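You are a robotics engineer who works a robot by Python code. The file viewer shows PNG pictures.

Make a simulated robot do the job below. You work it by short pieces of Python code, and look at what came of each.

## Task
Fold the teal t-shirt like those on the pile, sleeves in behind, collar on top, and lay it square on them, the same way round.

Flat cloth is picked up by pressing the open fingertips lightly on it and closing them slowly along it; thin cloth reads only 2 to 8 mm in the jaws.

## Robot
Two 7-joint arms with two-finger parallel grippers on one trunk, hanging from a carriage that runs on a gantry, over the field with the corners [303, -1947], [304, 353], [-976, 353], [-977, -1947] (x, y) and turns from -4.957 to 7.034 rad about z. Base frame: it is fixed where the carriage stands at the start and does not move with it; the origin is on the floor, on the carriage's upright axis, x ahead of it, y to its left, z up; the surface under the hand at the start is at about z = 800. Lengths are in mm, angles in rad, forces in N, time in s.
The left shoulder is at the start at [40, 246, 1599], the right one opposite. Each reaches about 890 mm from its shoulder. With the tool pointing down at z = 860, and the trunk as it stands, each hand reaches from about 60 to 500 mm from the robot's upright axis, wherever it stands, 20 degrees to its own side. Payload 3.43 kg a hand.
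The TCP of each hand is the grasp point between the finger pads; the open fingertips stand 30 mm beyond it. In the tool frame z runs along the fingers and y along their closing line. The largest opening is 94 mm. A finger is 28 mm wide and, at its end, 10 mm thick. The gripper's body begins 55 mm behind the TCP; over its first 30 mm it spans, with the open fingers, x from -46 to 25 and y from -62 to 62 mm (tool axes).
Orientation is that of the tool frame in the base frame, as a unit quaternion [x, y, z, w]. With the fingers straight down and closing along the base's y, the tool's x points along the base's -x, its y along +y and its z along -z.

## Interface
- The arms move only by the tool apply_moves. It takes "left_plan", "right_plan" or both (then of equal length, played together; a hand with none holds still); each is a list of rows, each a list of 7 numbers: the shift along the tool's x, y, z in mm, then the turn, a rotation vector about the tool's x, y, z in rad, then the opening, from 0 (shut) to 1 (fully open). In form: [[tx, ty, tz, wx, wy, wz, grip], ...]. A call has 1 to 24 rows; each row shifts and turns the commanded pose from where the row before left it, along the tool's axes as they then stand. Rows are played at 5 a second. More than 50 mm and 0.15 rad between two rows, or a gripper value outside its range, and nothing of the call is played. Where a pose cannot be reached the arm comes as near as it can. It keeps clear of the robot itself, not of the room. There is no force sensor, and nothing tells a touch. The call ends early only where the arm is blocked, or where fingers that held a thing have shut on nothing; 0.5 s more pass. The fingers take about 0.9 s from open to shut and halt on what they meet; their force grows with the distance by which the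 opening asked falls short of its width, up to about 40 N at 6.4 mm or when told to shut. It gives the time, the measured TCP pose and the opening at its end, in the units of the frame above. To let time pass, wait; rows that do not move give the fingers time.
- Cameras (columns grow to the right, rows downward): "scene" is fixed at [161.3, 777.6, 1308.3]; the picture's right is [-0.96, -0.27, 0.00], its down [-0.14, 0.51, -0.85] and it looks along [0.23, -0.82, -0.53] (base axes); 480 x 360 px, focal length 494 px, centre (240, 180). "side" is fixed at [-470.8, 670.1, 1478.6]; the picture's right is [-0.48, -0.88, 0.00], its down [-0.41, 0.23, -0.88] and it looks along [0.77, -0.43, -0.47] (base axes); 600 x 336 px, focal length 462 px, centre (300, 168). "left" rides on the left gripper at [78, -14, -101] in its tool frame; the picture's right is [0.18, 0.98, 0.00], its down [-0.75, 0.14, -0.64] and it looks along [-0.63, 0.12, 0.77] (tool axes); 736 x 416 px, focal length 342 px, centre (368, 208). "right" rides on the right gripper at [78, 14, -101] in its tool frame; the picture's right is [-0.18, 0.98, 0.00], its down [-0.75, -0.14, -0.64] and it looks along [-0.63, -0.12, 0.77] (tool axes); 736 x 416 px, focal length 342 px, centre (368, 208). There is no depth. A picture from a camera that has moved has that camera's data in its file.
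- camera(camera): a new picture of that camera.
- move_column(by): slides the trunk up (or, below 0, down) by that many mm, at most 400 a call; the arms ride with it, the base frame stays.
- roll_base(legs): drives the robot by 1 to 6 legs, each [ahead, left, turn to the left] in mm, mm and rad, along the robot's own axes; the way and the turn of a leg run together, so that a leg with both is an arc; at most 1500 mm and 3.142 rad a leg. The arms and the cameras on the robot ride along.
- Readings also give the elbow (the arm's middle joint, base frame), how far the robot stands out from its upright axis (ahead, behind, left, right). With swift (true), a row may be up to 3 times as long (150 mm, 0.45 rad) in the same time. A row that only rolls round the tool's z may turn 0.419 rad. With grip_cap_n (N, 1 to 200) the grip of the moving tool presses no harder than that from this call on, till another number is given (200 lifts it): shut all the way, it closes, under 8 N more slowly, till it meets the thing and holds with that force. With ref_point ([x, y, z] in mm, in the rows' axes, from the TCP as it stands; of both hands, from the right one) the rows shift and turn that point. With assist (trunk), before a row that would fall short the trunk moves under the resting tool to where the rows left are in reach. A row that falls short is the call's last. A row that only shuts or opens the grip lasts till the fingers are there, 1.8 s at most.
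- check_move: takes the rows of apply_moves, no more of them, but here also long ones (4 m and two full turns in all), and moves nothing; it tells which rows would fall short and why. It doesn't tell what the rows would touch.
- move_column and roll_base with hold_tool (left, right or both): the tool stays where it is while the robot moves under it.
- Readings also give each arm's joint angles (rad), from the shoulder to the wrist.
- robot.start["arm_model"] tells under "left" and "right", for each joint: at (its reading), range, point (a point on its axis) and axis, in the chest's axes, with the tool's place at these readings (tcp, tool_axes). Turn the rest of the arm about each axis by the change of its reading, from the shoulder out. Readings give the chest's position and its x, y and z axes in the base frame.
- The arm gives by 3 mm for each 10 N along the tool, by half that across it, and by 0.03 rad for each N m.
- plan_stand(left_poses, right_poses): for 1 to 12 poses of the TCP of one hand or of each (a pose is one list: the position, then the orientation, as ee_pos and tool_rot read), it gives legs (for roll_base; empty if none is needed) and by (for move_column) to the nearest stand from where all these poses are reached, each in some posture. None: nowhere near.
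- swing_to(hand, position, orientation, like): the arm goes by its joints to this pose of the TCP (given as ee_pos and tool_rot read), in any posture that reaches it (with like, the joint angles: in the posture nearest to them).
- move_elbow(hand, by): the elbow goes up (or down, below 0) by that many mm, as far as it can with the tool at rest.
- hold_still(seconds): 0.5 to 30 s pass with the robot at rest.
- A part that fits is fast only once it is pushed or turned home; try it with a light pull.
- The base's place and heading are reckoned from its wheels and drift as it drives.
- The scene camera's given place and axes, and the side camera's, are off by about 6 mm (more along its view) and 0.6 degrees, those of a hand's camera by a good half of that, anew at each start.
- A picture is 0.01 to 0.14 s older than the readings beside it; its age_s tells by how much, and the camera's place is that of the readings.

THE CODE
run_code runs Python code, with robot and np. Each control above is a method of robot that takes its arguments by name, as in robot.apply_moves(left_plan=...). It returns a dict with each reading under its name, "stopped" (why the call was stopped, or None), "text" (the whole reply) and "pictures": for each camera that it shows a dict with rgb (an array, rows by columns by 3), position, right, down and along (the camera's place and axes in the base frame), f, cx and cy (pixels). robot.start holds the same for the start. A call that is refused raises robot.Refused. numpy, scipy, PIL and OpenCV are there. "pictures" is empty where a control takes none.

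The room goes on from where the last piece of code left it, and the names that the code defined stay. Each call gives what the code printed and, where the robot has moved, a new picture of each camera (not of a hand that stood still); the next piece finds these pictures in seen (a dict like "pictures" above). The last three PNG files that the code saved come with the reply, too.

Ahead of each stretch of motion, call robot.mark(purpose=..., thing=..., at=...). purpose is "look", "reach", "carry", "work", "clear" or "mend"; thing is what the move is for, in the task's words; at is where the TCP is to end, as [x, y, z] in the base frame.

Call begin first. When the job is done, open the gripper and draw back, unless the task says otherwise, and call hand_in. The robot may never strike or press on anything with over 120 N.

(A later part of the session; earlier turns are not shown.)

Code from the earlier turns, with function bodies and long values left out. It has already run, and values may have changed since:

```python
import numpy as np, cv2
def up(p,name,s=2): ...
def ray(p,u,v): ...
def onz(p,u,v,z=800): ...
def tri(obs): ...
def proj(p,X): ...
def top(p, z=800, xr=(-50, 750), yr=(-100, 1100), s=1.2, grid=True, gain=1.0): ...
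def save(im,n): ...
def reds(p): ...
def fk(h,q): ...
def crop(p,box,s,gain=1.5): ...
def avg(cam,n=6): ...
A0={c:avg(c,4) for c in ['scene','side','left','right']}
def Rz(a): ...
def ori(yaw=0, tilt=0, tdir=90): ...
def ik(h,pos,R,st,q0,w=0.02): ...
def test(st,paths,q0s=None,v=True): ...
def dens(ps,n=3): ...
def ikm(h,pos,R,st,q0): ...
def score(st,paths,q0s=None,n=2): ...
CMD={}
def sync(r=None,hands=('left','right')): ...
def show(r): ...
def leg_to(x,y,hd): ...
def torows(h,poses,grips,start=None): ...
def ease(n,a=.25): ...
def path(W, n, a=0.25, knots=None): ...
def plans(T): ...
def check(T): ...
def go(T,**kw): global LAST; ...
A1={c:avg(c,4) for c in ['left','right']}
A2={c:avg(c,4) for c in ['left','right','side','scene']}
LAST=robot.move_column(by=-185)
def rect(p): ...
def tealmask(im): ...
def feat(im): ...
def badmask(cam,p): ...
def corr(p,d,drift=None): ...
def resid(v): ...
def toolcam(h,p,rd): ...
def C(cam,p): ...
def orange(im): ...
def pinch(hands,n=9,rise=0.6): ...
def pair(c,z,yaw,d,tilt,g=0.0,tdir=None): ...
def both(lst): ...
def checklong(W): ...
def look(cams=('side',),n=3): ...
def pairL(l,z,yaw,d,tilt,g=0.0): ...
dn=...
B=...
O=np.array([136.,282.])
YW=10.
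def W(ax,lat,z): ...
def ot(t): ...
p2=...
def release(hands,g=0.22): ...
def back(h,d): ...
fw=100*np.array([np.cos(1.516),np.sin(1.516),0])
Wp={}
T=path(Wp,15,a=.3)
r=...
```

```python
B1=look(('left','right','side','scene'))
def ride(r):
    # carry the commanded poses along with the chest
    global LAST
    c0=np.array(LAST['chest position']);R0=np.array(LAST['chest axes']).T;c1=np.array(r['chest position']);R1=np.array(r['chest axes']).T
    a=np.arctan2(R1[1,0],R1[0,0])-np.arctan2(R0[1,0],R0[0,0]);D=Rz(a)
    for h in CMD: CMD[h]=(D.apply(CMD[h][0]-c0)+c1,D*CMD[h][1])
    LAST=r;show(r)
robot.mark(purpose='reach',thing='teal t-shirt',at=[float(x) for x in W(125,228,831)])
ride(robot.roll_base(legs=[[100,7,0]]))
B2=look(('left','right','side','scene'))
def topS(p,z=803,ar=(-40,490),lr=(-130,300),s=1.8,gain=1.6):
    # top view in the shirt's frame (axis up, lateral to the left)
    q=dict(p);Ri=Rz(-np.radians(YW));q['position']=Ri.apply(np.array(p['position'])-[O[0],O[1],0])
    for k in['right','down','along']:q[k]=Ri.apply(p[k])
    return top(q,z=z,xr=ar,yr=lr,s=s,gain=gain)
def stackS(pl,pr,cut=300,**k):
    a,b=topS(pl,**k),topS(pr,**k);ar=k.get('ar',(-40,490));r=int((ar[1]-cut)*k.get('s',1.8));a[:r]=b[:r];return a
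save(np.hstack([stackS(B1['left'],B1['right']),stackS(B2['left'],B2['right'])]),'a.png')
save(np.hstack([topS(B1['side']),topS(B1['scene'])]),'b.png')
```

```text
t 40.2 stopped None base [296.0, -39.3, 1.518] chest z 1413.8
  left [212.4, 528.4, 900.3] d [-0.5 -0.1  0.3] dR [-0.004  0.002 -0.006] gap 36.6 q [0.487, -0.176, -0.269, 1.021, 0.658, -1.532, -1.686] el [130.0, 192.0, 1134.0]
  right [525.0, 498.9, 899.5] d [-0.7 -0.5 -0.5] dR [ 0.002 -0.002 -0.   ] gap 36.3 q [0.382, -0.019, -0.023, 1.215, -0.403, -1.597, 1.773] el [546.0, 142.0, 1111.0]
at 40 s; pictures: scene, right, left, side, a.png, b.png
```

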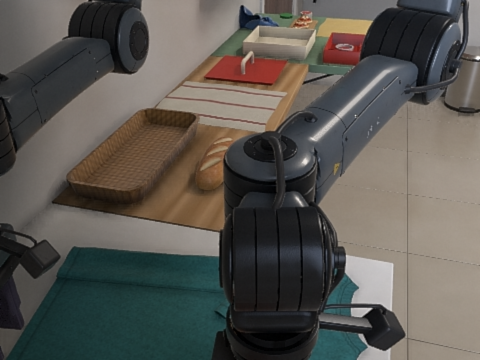

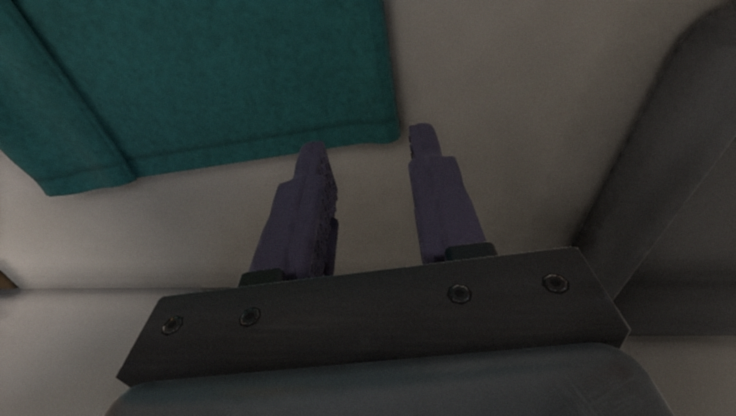

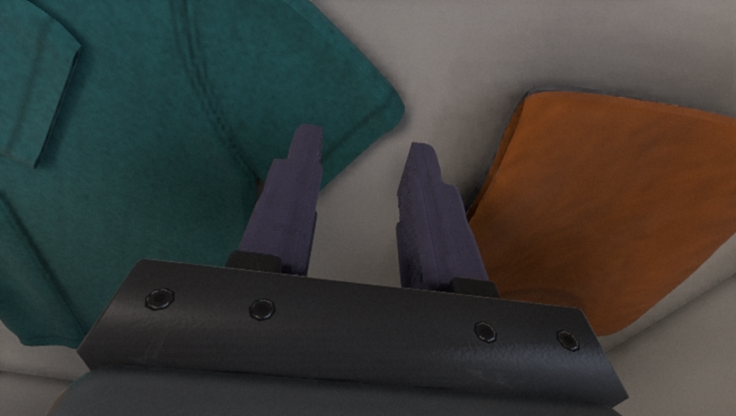

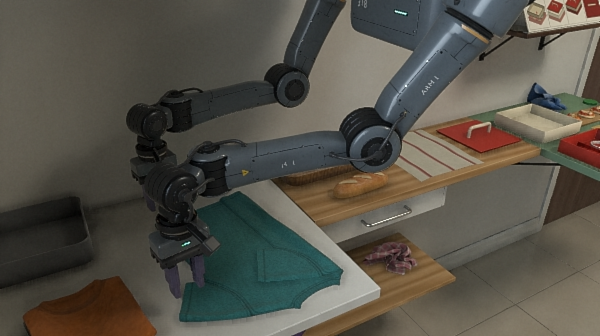

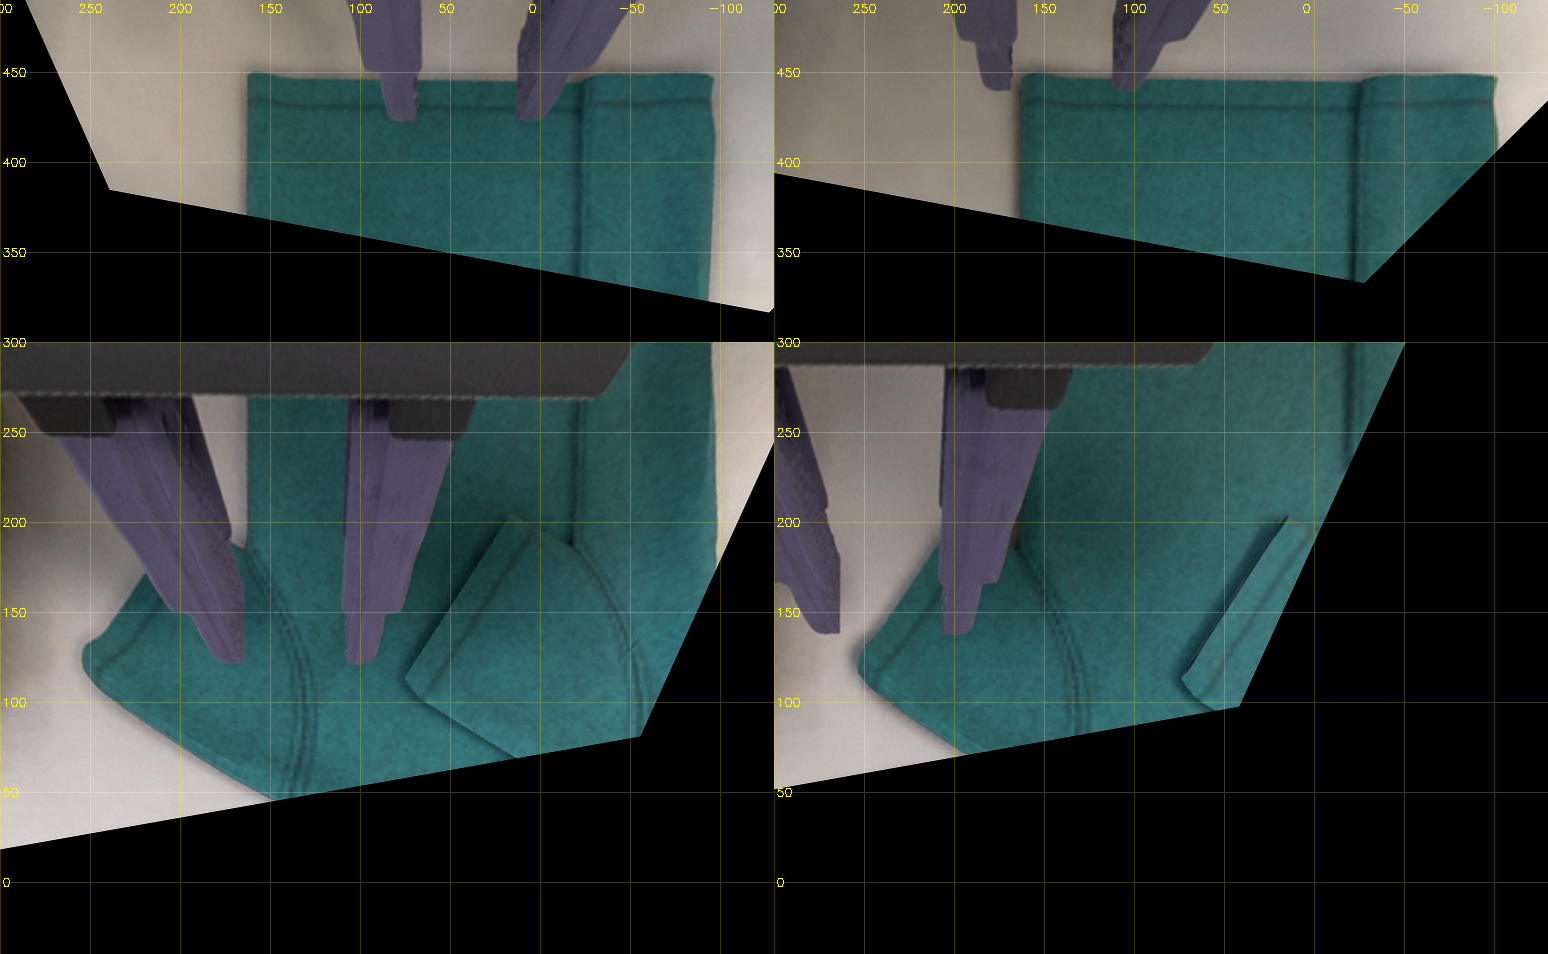

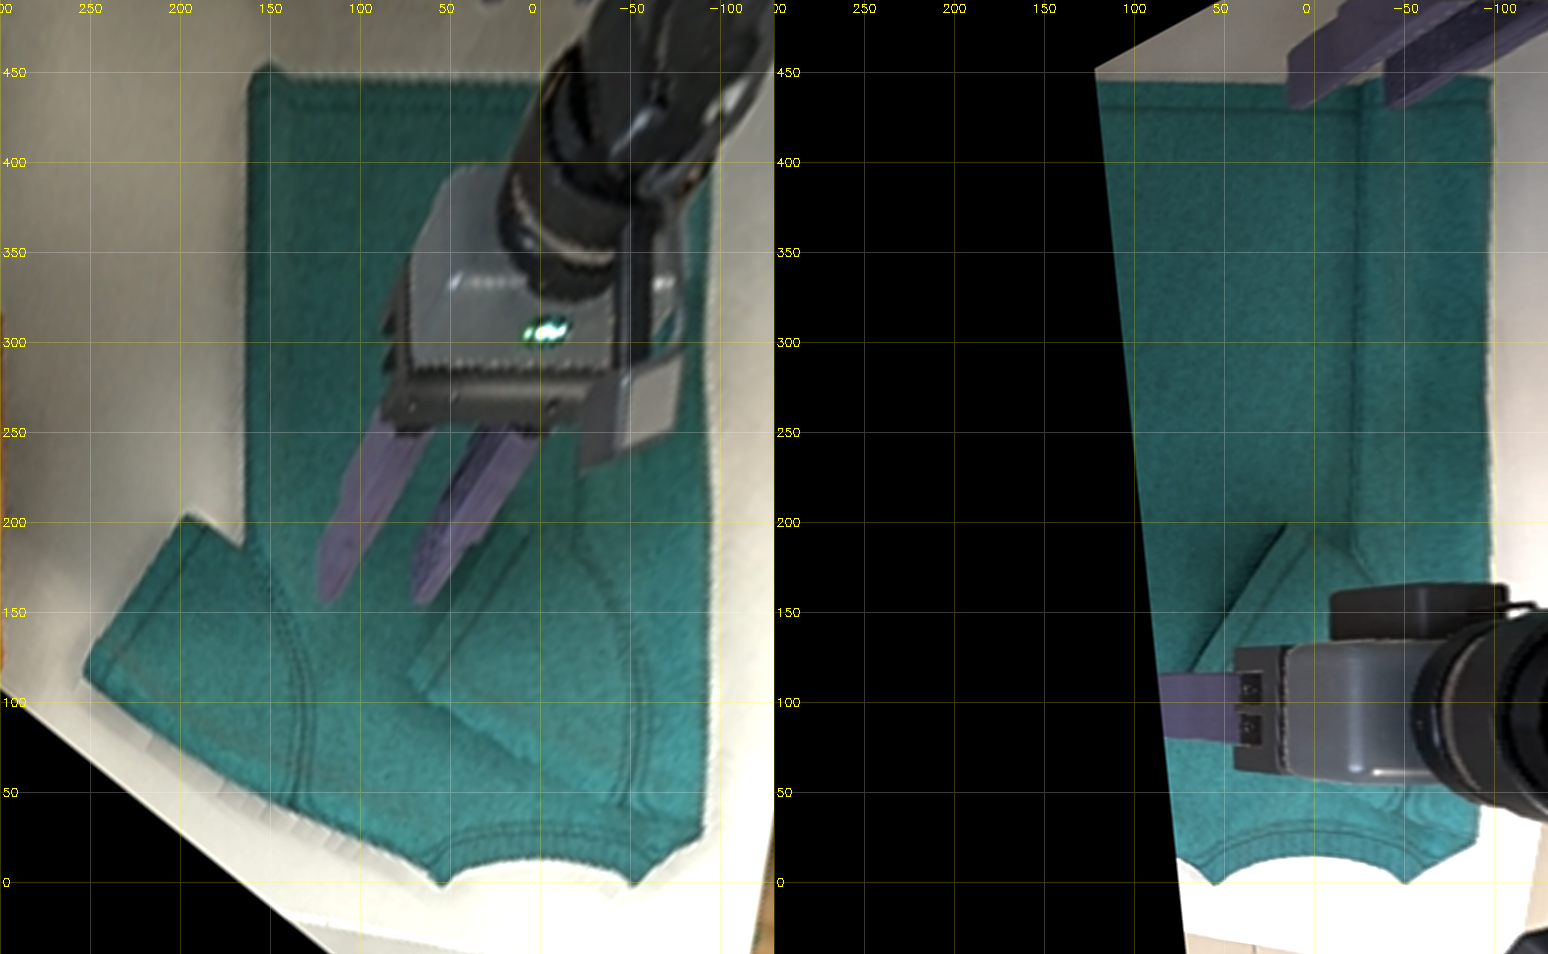

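```python
robot.mark(purpose='reach',thing='teal t-shirt',at=[float(x) for x in W(128,222,830)])
T=path({'left':[(W(128,222,830),ot(0),0.4)],'right':[(W(427,142,830.3),ot(0),0.4)]},6,a=.5)
r=go(T)
```

```text
t 41.8 stopped None base [295.9, -38.8, 1.518] chest z 1414.1
  left [223.1, 523.8, 832.6] d [-0.4  0.9  2.6] dR [-0.002  0.002 -0.006] gap 36.3 q [0.524, -0.243, -0.131, 0.759, 0.518, -1.281, -1.611] el [148.0, 199.9, 1146.0]
  right [531.1, 497.2, 832.3] d [-0.8  1.2  2. ] dR [-0.002 -0.002 -0.002] gap 36.3 q [0.415, 0.024, -0.098, 0.984, -0.335, -1.386, 1.751] el [559.0, 151.0, 1117.0]
at 42 s; pictures: scene, right, left, side
```

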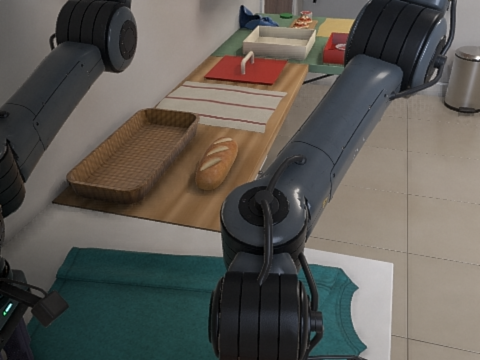

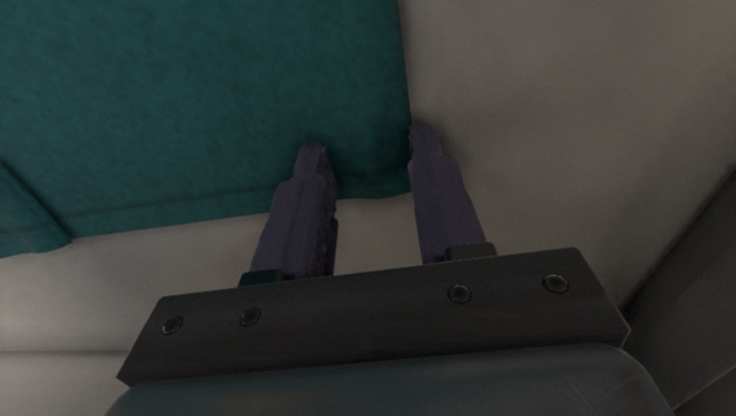

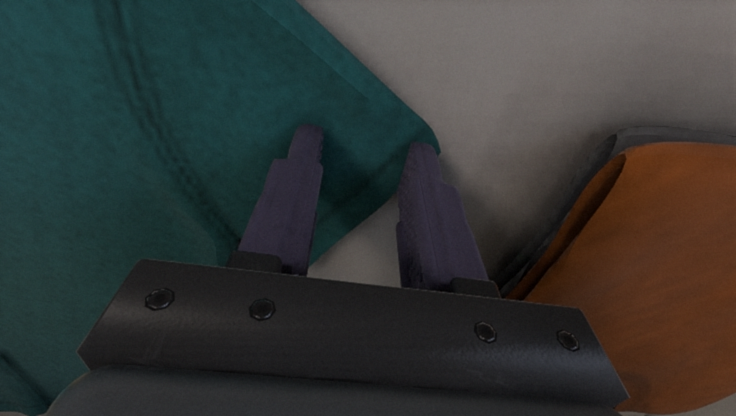

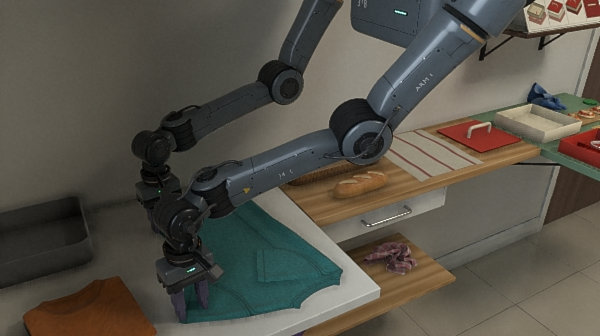

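```python
def pinch2(dirs,gs,sh):
    T={}
    for h,d in dirs.items():
        p,R=CMD[h];T[h]=([(p+np.array(d)*s,R) for s in sh],gs)
    return go(T)
lat=W(0,1,0)-W(0,0,0);axv=W(1,0,0)-W(0,0,0)
r=pinch2({'left':-lat,'right':-lat},[.33,.265,.2,.135,0,0,0],[1.5,4,7,10,13,15.5,15.5])
```

```text
t 43.4 stopped None base [296.0, -38.8, 1.518] chest z 1413.8
  left [225.7, 510.2, 832.6] d [-0.5  2.6  2.6] dR [ 0.    -0.004 -0.004] gap 2.2 q [0.461, -0.239, -0.164, 0.852, 0.552, -1.312, -1.627] el [148.0, 183.0, 1134.0]
  right [534.1, 483.4, 832.7] d [-0.4  2.7  2.4] dR [ 0.01  -0.001 -0.   ] gap 3.4 q [0.353, 0.031, -0.086, 1.073, -0.346, -1.405, 1.752] el [560.0, 133.0, 1107.0]
at 44 s; pictures: scene, right, left, side
```

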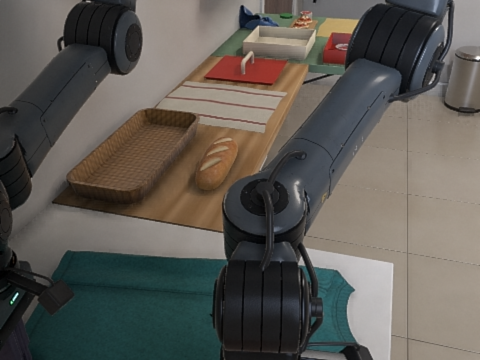

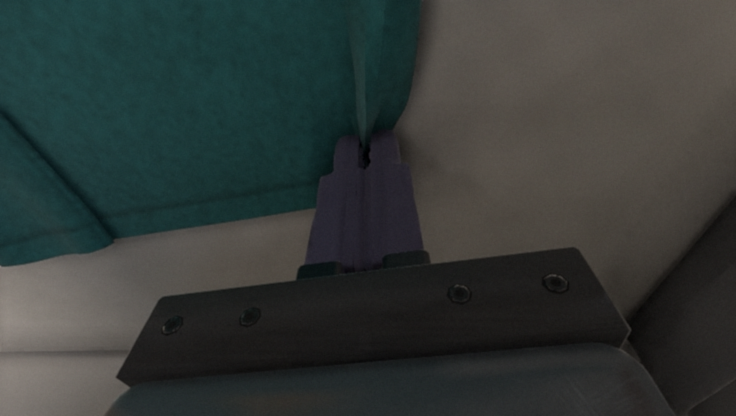

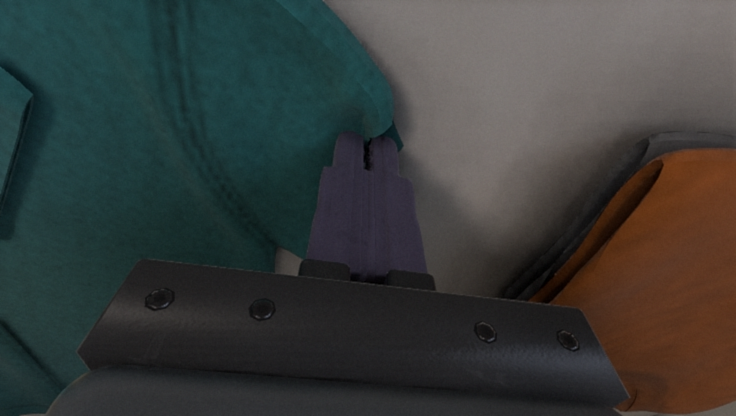

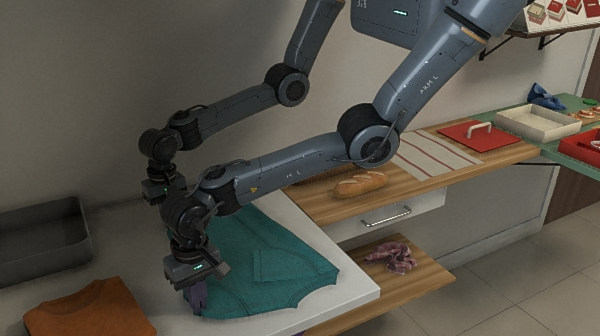

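```python
B3=look(('left','right','side','scene'))
save(np.hstack([topS(B3['side']),topS(B3['scene'])]),'b.png')
save(np.hstack([np.array(crop(B3['left'],(270,60,470,260),4,2.5)),np.array(crop(B3['right'],(270,60,470,260),4,2.5))]),'a.png')
save(stackS(B3['left'],B3['right']),'c.png')
```

```text
at 44 s; pictures: b.png, a.png, c.png
```

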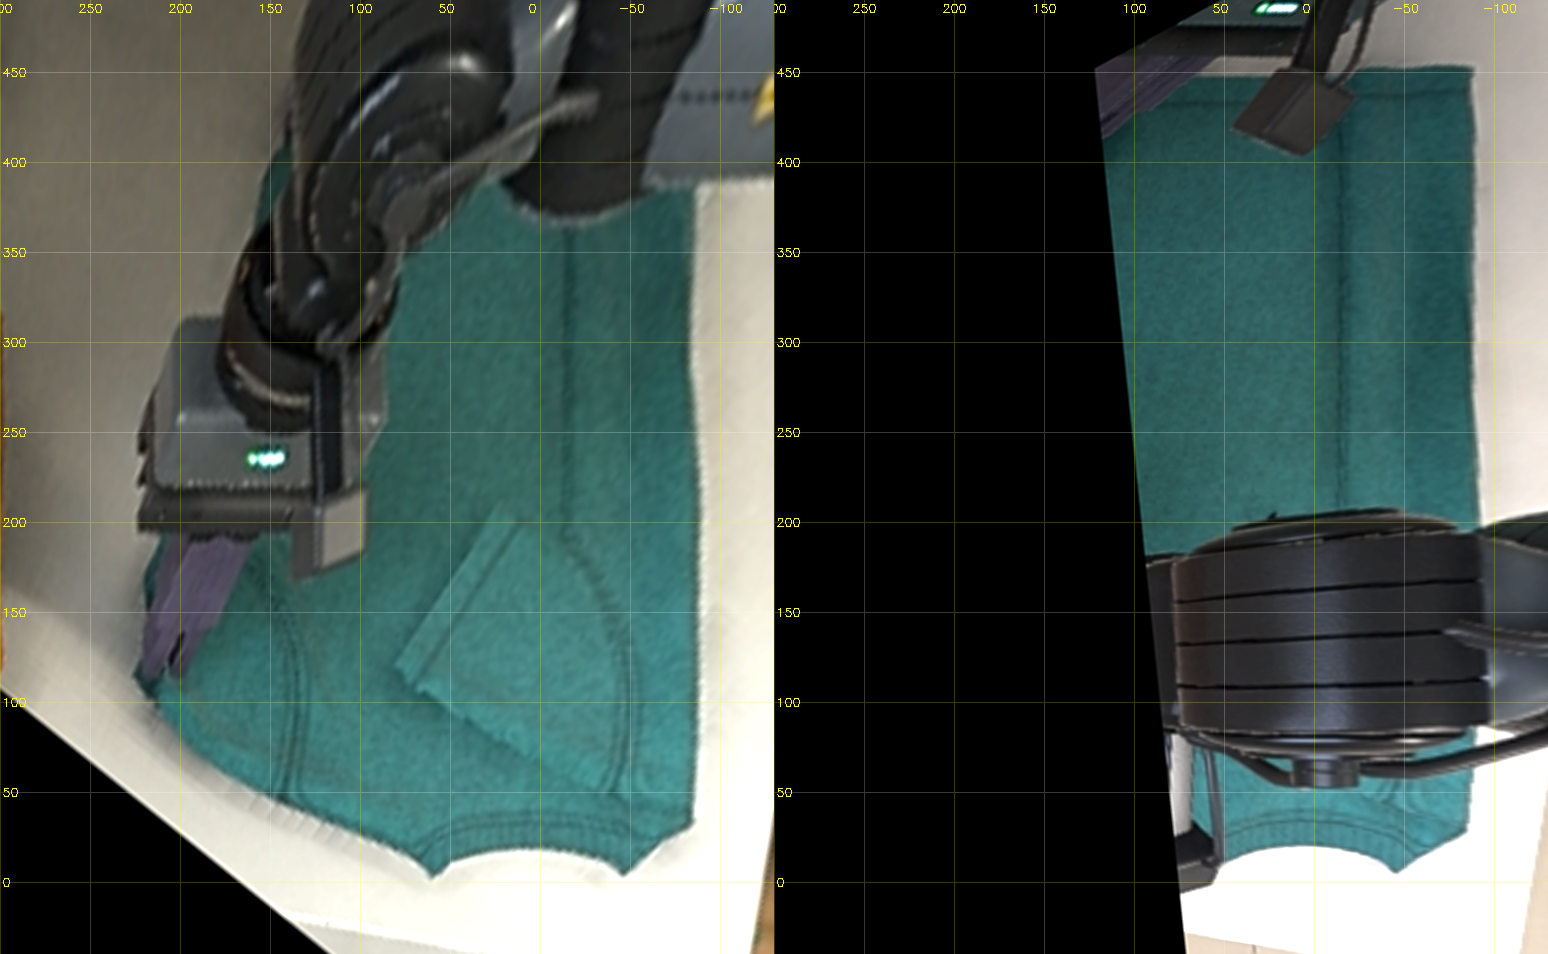

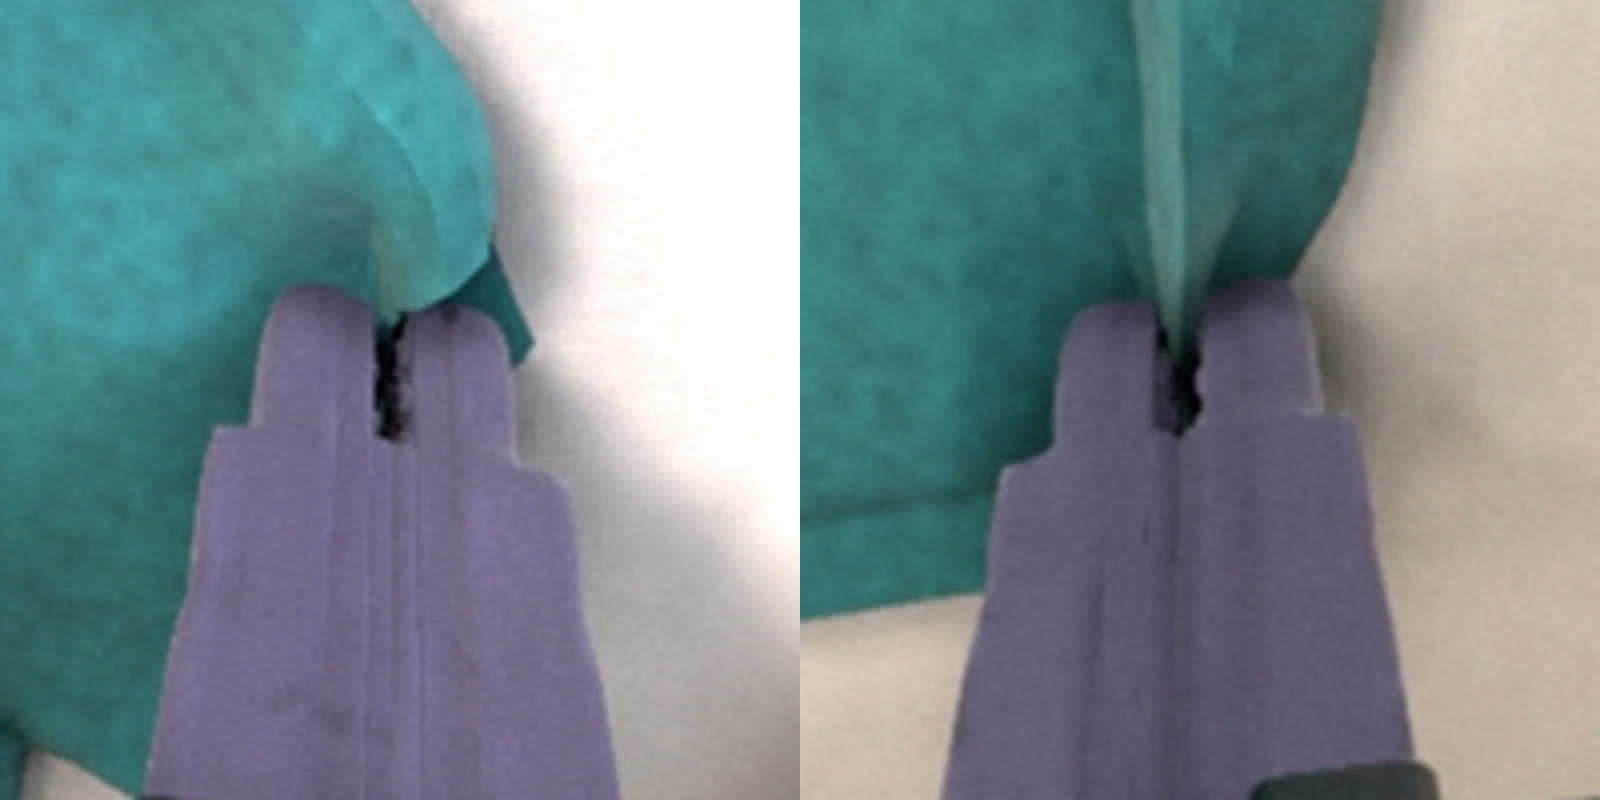

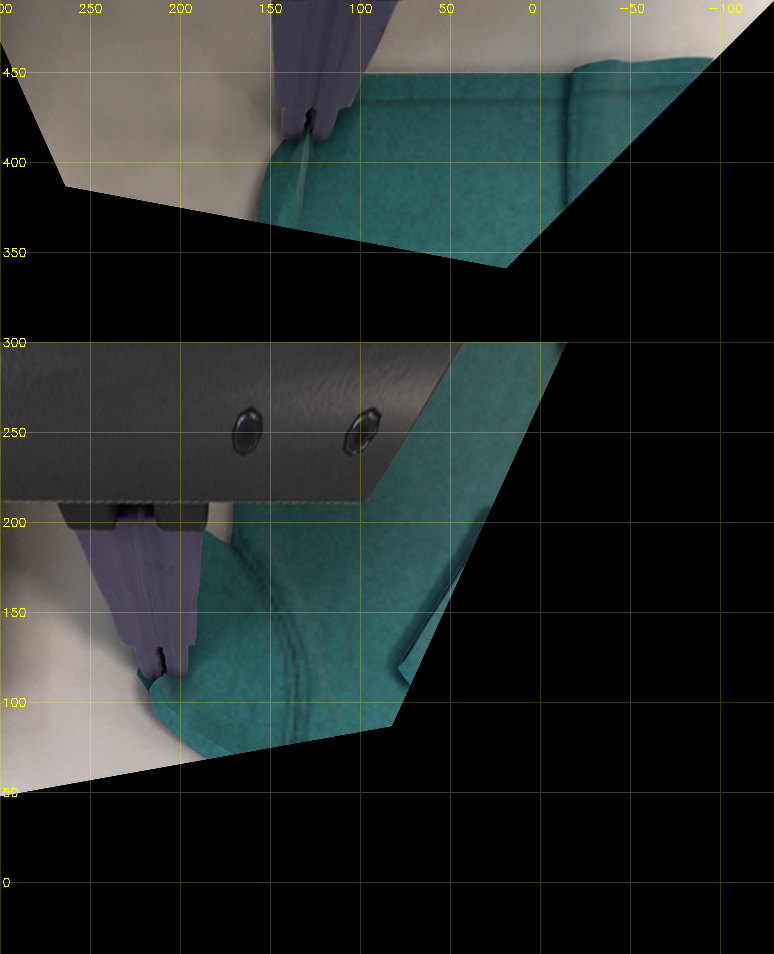

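```python
def tipw(ax,lt,z,t,g=0.0):
    R=ot(t);return (W(ax,lt,z)-R.apply([0,0,30]),R,g)
tl=[0,10,30,50]
Wp={'left':[tipw(129,a,b,t) for (a,b),t in zip([(190,853),(127,900),(50,888),(-10,827)],tl)],
    'right':[tipw(428,a,b,t) for (a,b),t in zip([(121,824),(106,843),(88,842),(73,824)],tl)]}
T=path(Wp,20,a=.25,knots=np.array([0,.2,.46,.73,1]));r=check(T)
if 'every row' in r['text']:
    robot.mark(purpose='work',thing='teal t-shirt',at=[float(x) for x in Wp['left'][-1][0]])
    r=go(T)
    B4=look(('left','right','side','scene'))
    save(np.hstack([topS(B4['side'],z=805),topS(B4['scene'],z=805)]),'b.png')
    crop(B4['side'],(100,120,440,336),4,1.6).save('a.png')
```

```text
left_plan max step 21.8 mm 0.079 rad
right_plan max step 7.4 mm 0.079 rad
every row is in reach
t 48.0 stopped None base [296.0, -38.8, 1.518] chest z 1414.3
  left [265.6, 271.0, 847.7] d [-3.2 -0.9  1.4] dR [-0.004 -0.003 -0.003] gap 2.2 q [0.86, 0.052, -2.559, 1.56, 1.101, -1.684, 0.035] el [66.0, 254.0, 1173.0]
  right [548.1, 404.6, 842.6] d [-0.7 -1.  -0.7] dR [0.004 0.001 0.   ] gap 3.4 q [-0.284, 0.155, -0.068, 1.618, -0.192, -0.429, 1.676] el [591.0, -80.0, 1084.0]
at 48 s; pictures: scene, right, left, side, b.png, a.png
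```

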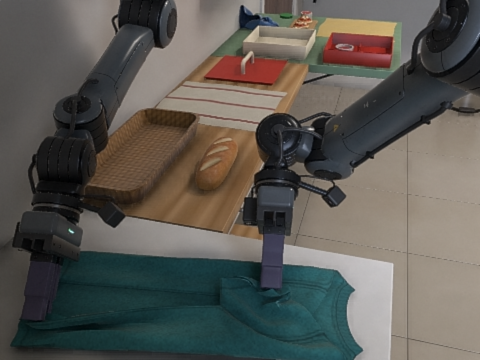

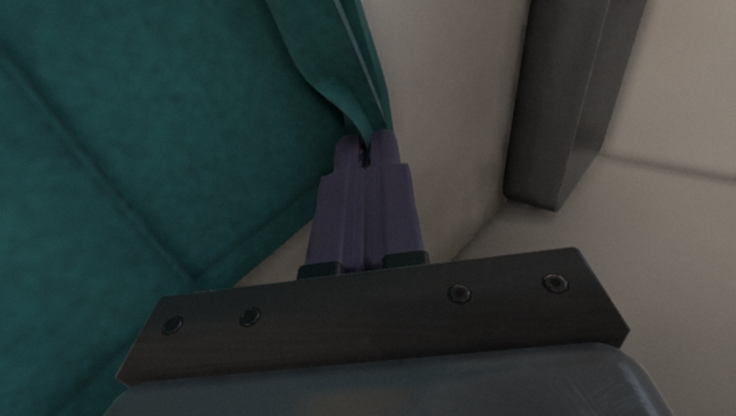

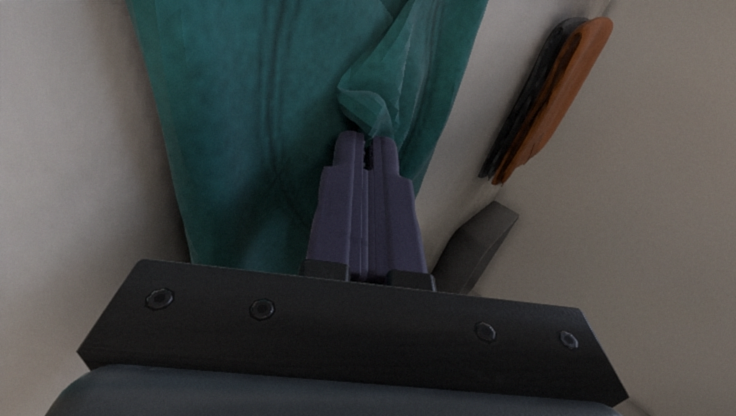

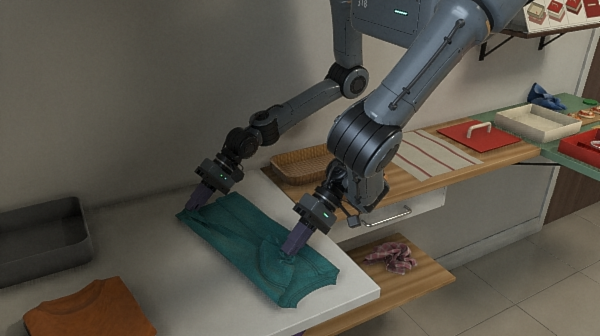

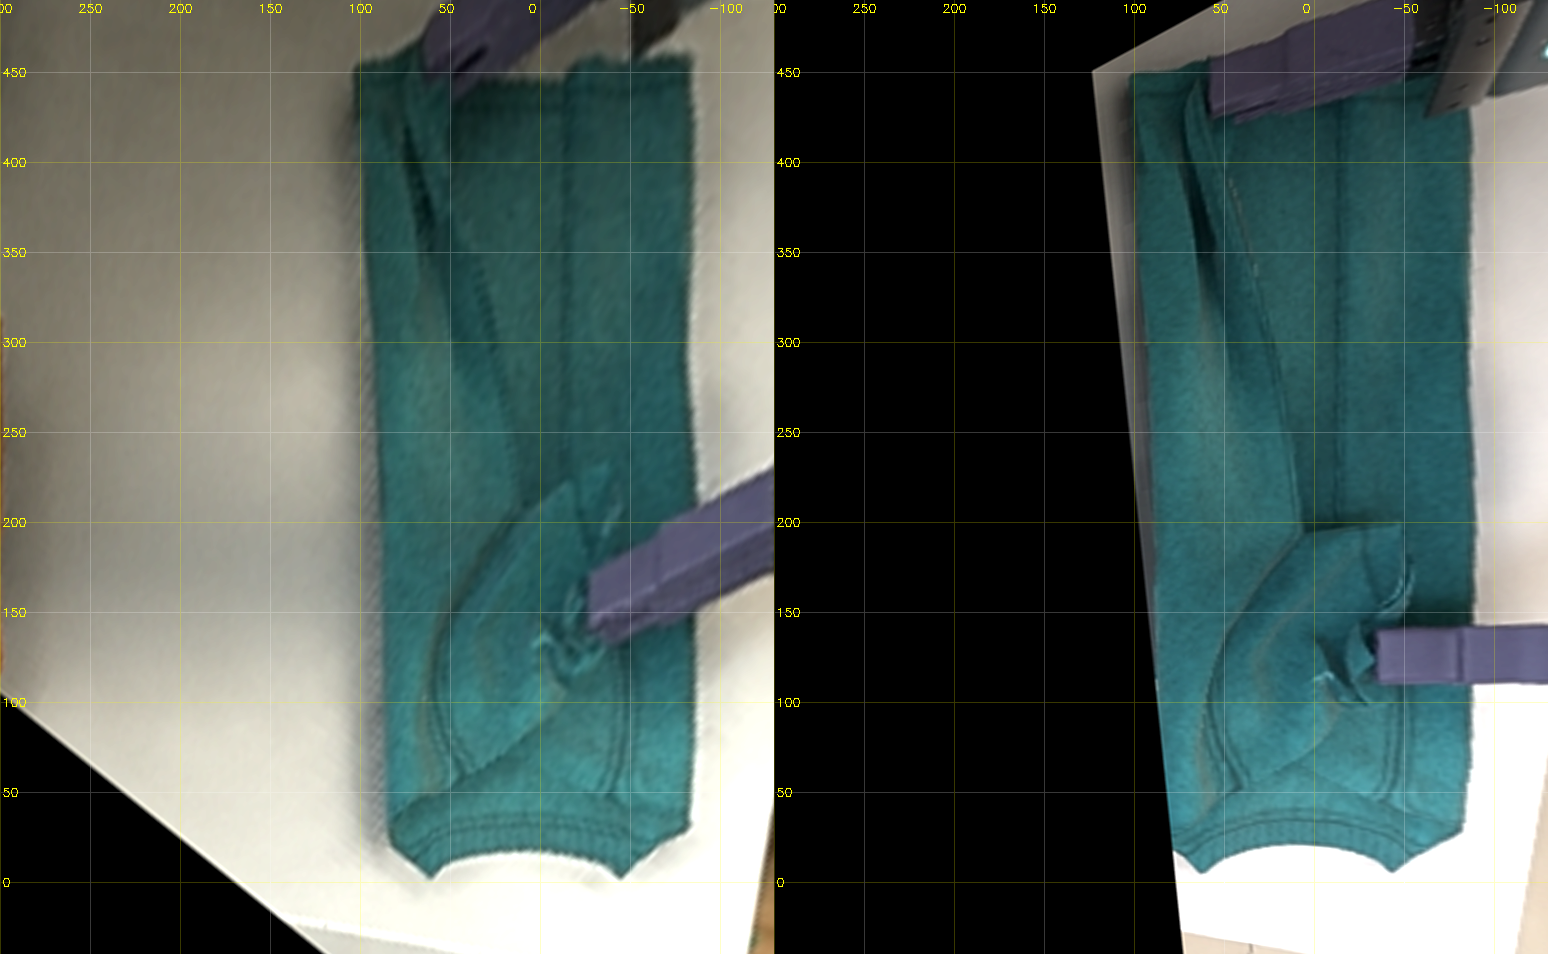

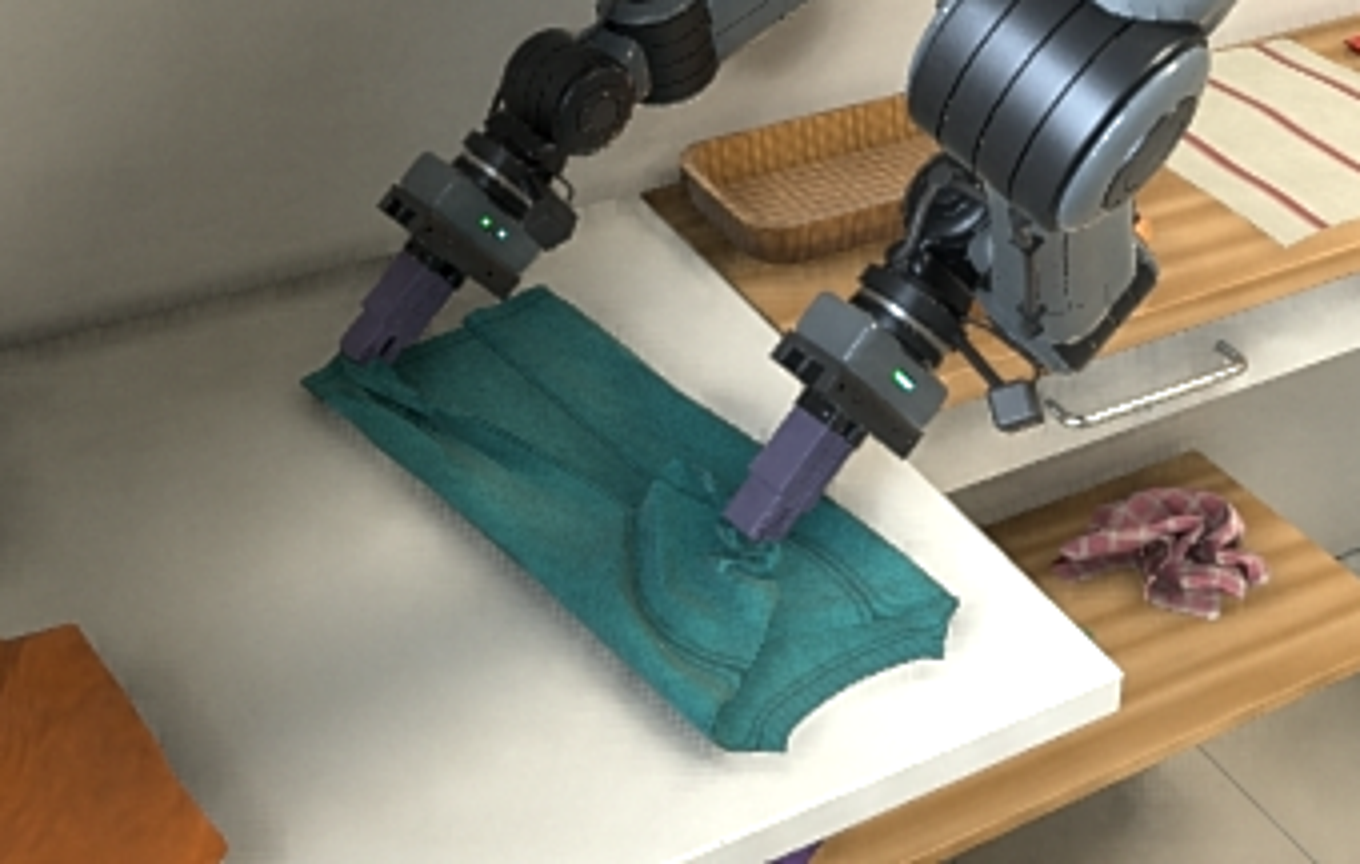

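```python
def toS(X): 
    return np.r_[Rz(-np.radians(YW)).apply(np.array(X,float)-[O[0],O[1],0])]
def edge_at(p,ax,z,l0=40,l1=140):
    ls=np.arange(l0,l1,.5)*1.0;X=np.array([W(ax,l,z) for l in ls]);uv,_=proj(p,X)
    ok=(uv[:,0]>1)&(uv[:,1]>1)&(uv[:,0]<p['rgb'].shape[1]-1)&(uv[:,1]<p['rgb'].shape[0]-1)
    a=cv2.remap(p['rgb'].astype('f'),(uv[:,0]-.5).astype('f')[None],(uv[:,1]-.5).astype('f')[None],cv2.INTER_LINEAR)[0]
    t=(a[:,1]>1.3*a[:,0])&ok
    if not t.any(): return None
    i=np.where(t)[0][-1];return ls[i] if i+1<len(ls) and ok[i+1] else None
for ax in [40,80,120,160,200,250,300,350,400,440]:
    print(ax,[[edge_at(B4[c],ax,z) for z in(805,815,825)] for c in['side','left','right','scene']])
print(toS(B4['left']['position']),toS(B4['right']['position']))
```

```text
40 [[np.float64(85.0), np.float64(91.5), np.float64(98.0)], [None, None, None], [None, None, None], [None, None, None]]
80 [[np.float64(86.0), np.float64(92.0), np.float64(98.5)], [np.float64(118.0), np.float64(93.5), np.float64(69.0)], [None, None, None], [None, None, None]]
120 [[np.float64(87.0), np.float64(93.0), np.float64(99.0)], [np.float64(120.5), np.float64(95.5), np.float64(71.0)], [None, None, None], [None, None, None]]
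160 [[np.float64(88.0), np.float64(93.5), np.float64(99.5)], [np.float64(117.5), np.float64(90.0), np.float64(65.5)], [None, None, None], [np.float64(89.5), np.float64(97.5), np.float64(105.5)]]
200 [[np.float64(88.5), np.float64(94.5), np.float64(101.0)], [np.float64(112.5), None, None], [None, None, None], [np.float64(89.0), np.float64(97.0), np.float64(105.0)]]
250 [[np.float64(90.0), np.float64(96.5), np.float64(103.0)], [None, None, None], [None, None, None], [np.float64(91.5), np.float64(99.5), np.float64(107.0)]]
300 [[np.float64(92.5), np.float64(99.0), np.float64(106.0)], [None, np.float64(92.0), None], [None, None, None], [np.float64(93.5), np.float64(102.0), np.float64(110.0)]]
350 [[np.float64(96.5), np.float64(103.0), np.float64(108.5)], [np.float64(123.0), None, None], [None, None, None], [np.float64(98.0), np.float64(106.0), np.float64(114.0)]]
400 [[np.float64(99.0), np.float64(106.0), np.float64(112.5)], [None, None, None], [np.float64(111.5), np.float64(100.5), np.float64(90.0)], [np.float64(99.5), np.float64(107.5), np.float64(115.5)]]
440 [[np.float64(102.0), np.float64(99.0), None], [None, None, None], [np.float64(90.0), None, None], [np.float64(102.0), np.float64(109.5), np.float64(88.0)]]
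[  43.8868975  -116.60402258  900.97354013] [344.02283843 -20.42765671 920.60571296]
at 48 s; pictures: none, as the robot has not moved
```

```python
kw=dict(ar=(40,360),lr=(280,640),s=1.7,gain=1.8)
save(np.vstack([np.hstack([topS(p,z=829,**kw) for p in[C('left',A0['left']),C('left',A2['left']),B1['left']]]),np.hstack([topS(p,z=829,**kw) for p in[B2['left'],B3['left'],B1['side']]])]),'a.png')
kw=dict(xr=(60,720),yr=(780,960),s=1.5,gain=2.2,z=800)
save(np.hstack([top(p,**kw) for p in[C('left',A0['left']),C('left',A2['left']),B2['left'],B4['right']]]),'b.png')
for nm,p in [('B4l',B4['left']),('B4r',B4['right']),('Bl',B['left']),('Br',B['right']),('A1l',A1['left']),('A1r',A1['right'])]: print(nm,proj(p,A0['scene']['position']))
def oL(t): return ori(YW-90,t,YW)
def oR(t): return ori(YW+90,t,YW)
p3={'left':[(W(435,85,832),oL(0)),(W(350,85,945),oL(0)),(W(230,85,1000),oL(15)),(W(110,85,950),oL(32)),(W(5,85,855),oL(45)),(W(100,85,920),oL(20)),(W(225,70,836),oL(0))],
    'right':[(W(435,-65,832),oR(0)),(W(350,-65,945),oR(0)),(W(230,-65,1000),oR(15)),(W(110,-65,950),oR(32)),(W(5,-65,855),oR(45)),(W(100,-65,920),oR(20)),(W(225,-65,836),oR(0))]}
q0={'left':[.3,0,-.3,1.2,0,-1.5,-1.5],'right':[.3,0,-.3,1.2,0,-1.5,-1.5]}
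for ax in[-100,-150,-200,-250]:
    for tz in[1300,1360,1414]:
        b=W(ax,10,0);print(ax,tz,[tuple(map(str,r)) for r in score((b[0],b[1],np.radians(YW),tz),p3,q0,n=2)])
```

```text
B4l (array([1216.12547225,  235.38257302]), np.float64(272.2626941759456))
B4r (array([-1344.57812978,  1268.99638216]), np.float64(-113.32845732713507))
Bl (array([987.76458898, 243.11684153]), np.float64(384.15039868424276))
Br (array([-11634.57300587,   8454.99539961]), np.float64(-18.630424398584207))
A1l (array([155.66802979, 708.2738095 ]), np.float64(407.6579200000001))
A1r (array([672.92281548, 947.38461083]), np.float64(246.23843000000005))
-100 1300 [('l', '0.02', '21.0', '12.6', '549', '719'), ('r', '0.02', '21.1', '12.6', '575', '293')]
-100 1360 [('l', '0.02', '19.1', '2.5', '549', '730'), ('r', '0.02', '19.2', '2.5', '575', '293')]
-100 1414 [('l', '0.06', '18.3', '0.1', '549', '714'), ('r', '0.06', '18.4', '0.1', '575', '293')]
-150 1300 [('l', '0.02', '19.2', '8.3', '549', '715'), ('r', '0.02', '19.3', '8.3', '575', '293')]
-150 1360 [('l', '0.06', '18.1', '0.1', '549', '719'), ('r', '0.06', '18.2', '0.1', '575', '293')]
-150 1414 [('l', '0.17', '18.7', '0.1', '549', '719'), ('r', '0.17', '18.8', '0.1', '575', '293')]
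-200 1300 [('l', '0.02', '17.8', '5.5', '549', '709'), ('r', '0.02', '17.8', '5.5', '575', '293')]
-200 1360 [('l', '0.09', '25.8', '1.7', '547', '692'), ('r', '0.09', '26.3', '1.7', '573', '292')]
-200 1414 [('l', '0.02', '21.6', '18.9', '524', '703'), ('r', '0.14', '21.3', '18.9', '552', '285')]
-250 1300 [('l', '0.02', '24.1', '11.6', '532', '706'), ('r', '0.02', '24.1', '11.6', '559', '286')]
-250 1360 [('l', '0.15', '19.4', '27.5', '510', '699'), ('r', '0.15', '19.4', '27.5', '540', '286')]
-250 1414 [('l', '0.15', '22.8', '46.0', '501', '690'), ('r', '0.15', '22.7', '46.0', '527', '283')]
at 48 s; pictures: a.png, b.png
```

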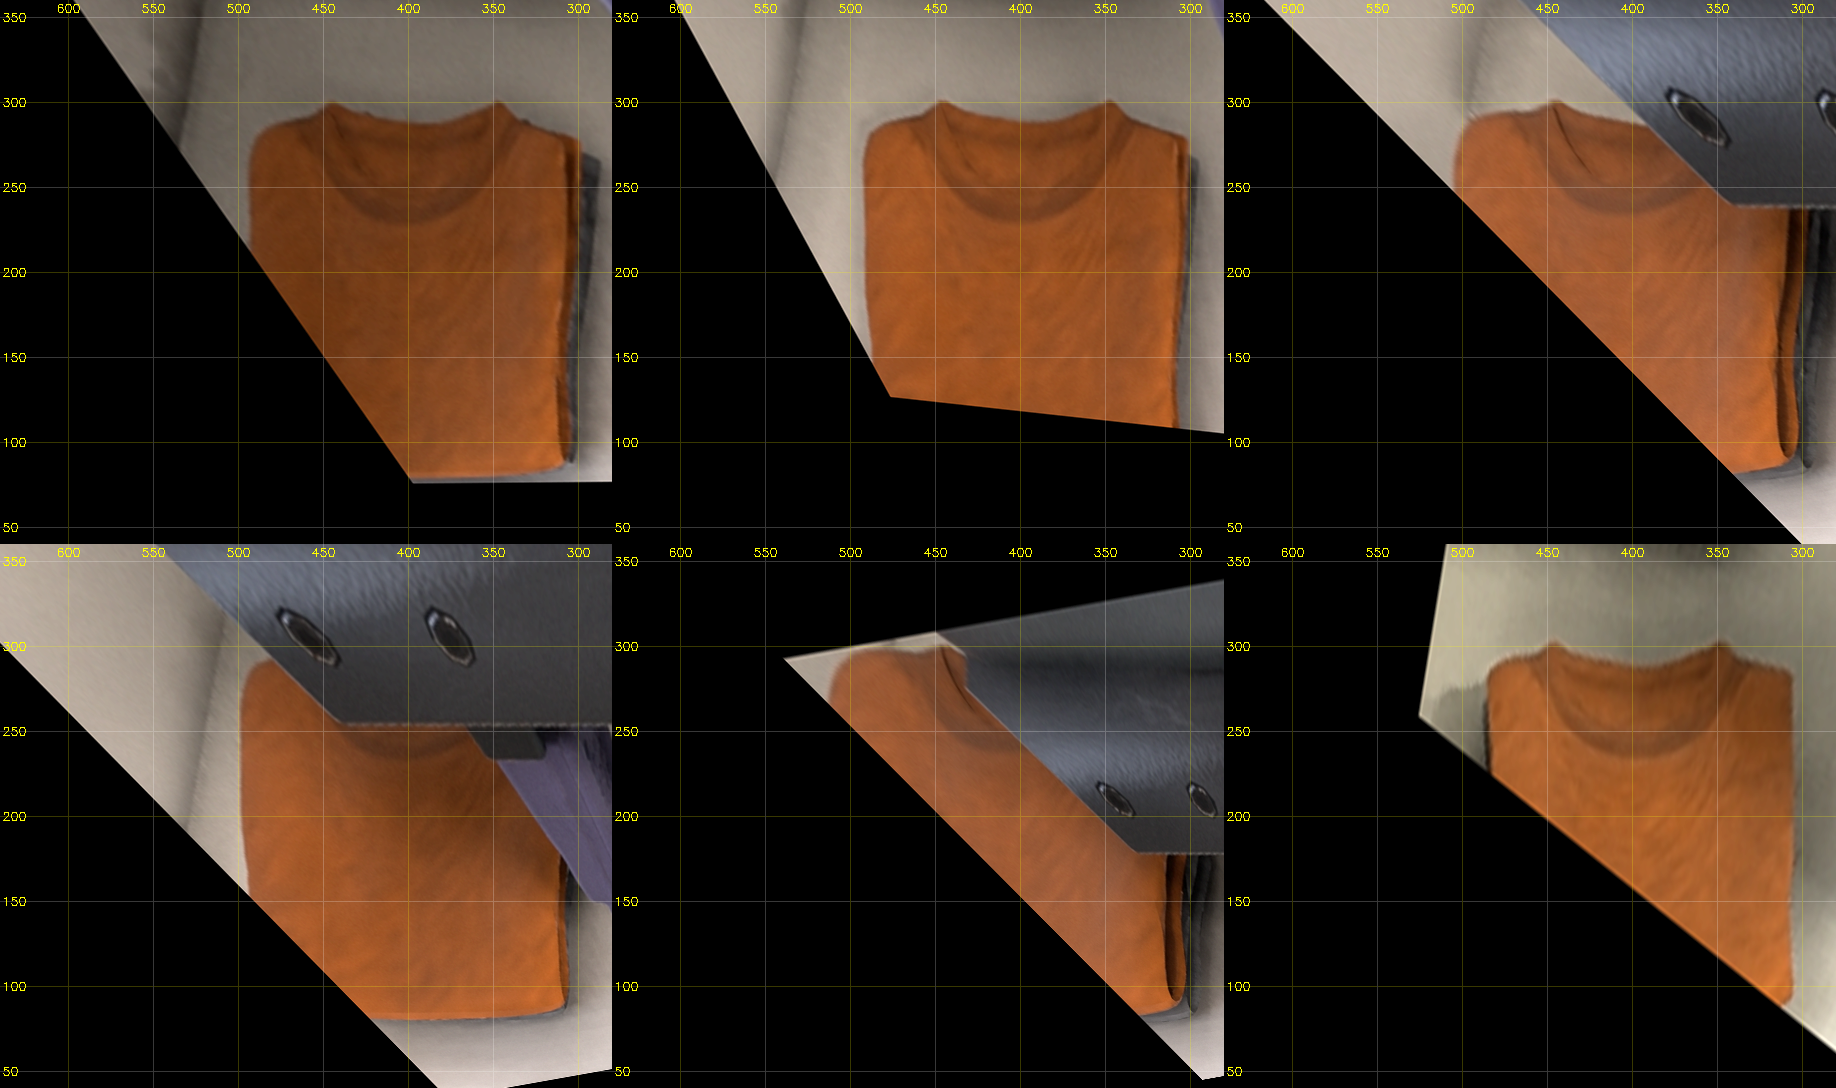

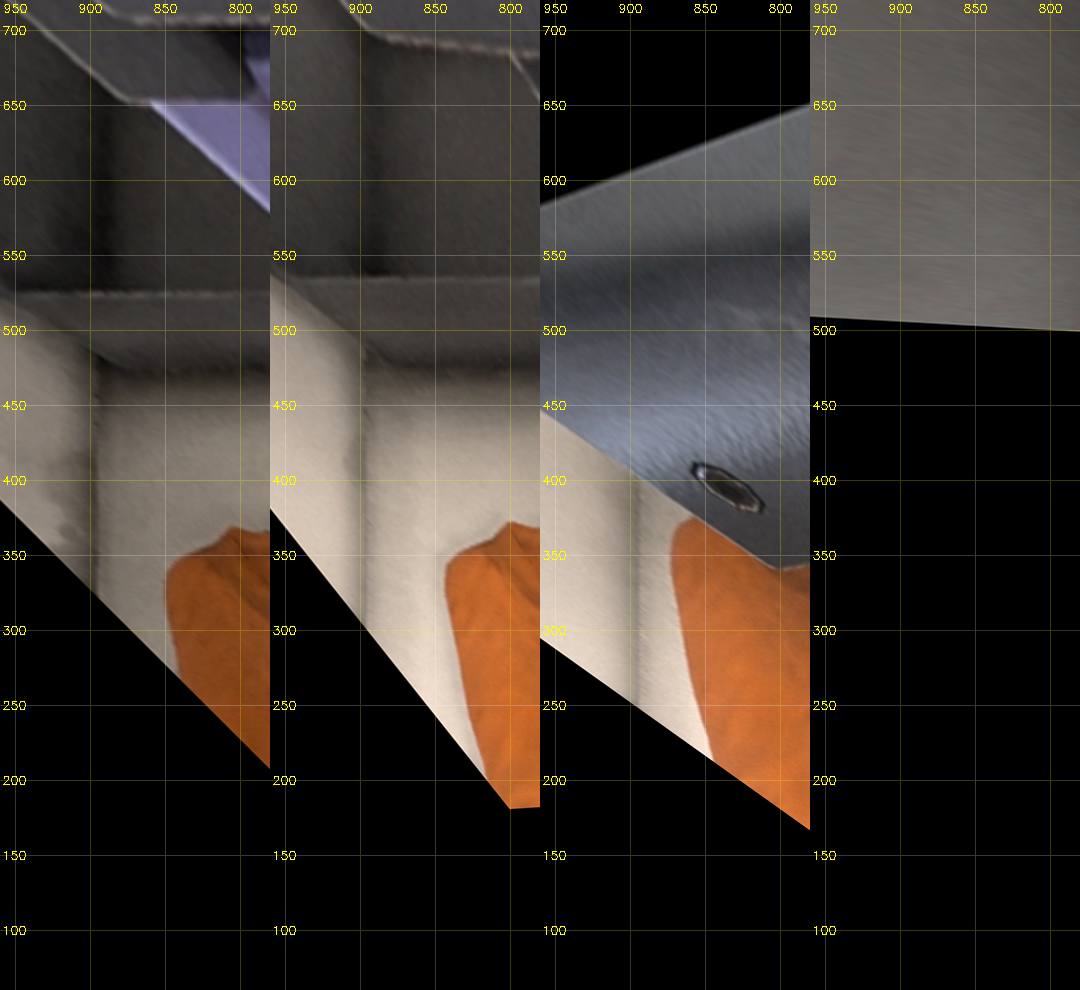

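```python
T={}
for h,s in[('left',8),('right',-7)]:
    p,R=CMD[h];T[h]=([(p+lat*s*f,R) for f in(.3,.7,1,1)],[0,0,0,.2])
r=check(T)
# the way out, checked from where the rows above end
st={h:T[h][0][-1] for h in T}
out={}
for h,tg in[('left',W(140,-30,960)),('right',W(400,30,960))]:
    p,R=st[h];b=p-R.apply([0,0,34]);out[h]=[(p,R,.2),(b,R,.2),(b+[0,0,40],ot(32),.3),(tg,ot(0),.45)]
checklong(out)
```

```text
left_plan max step 3.2 mm 0.000 rad
right_plan max step 2.8 mm 0.000 rad
every row is in reach
every row is in reach
at 48 s; pictures: scene, side
```

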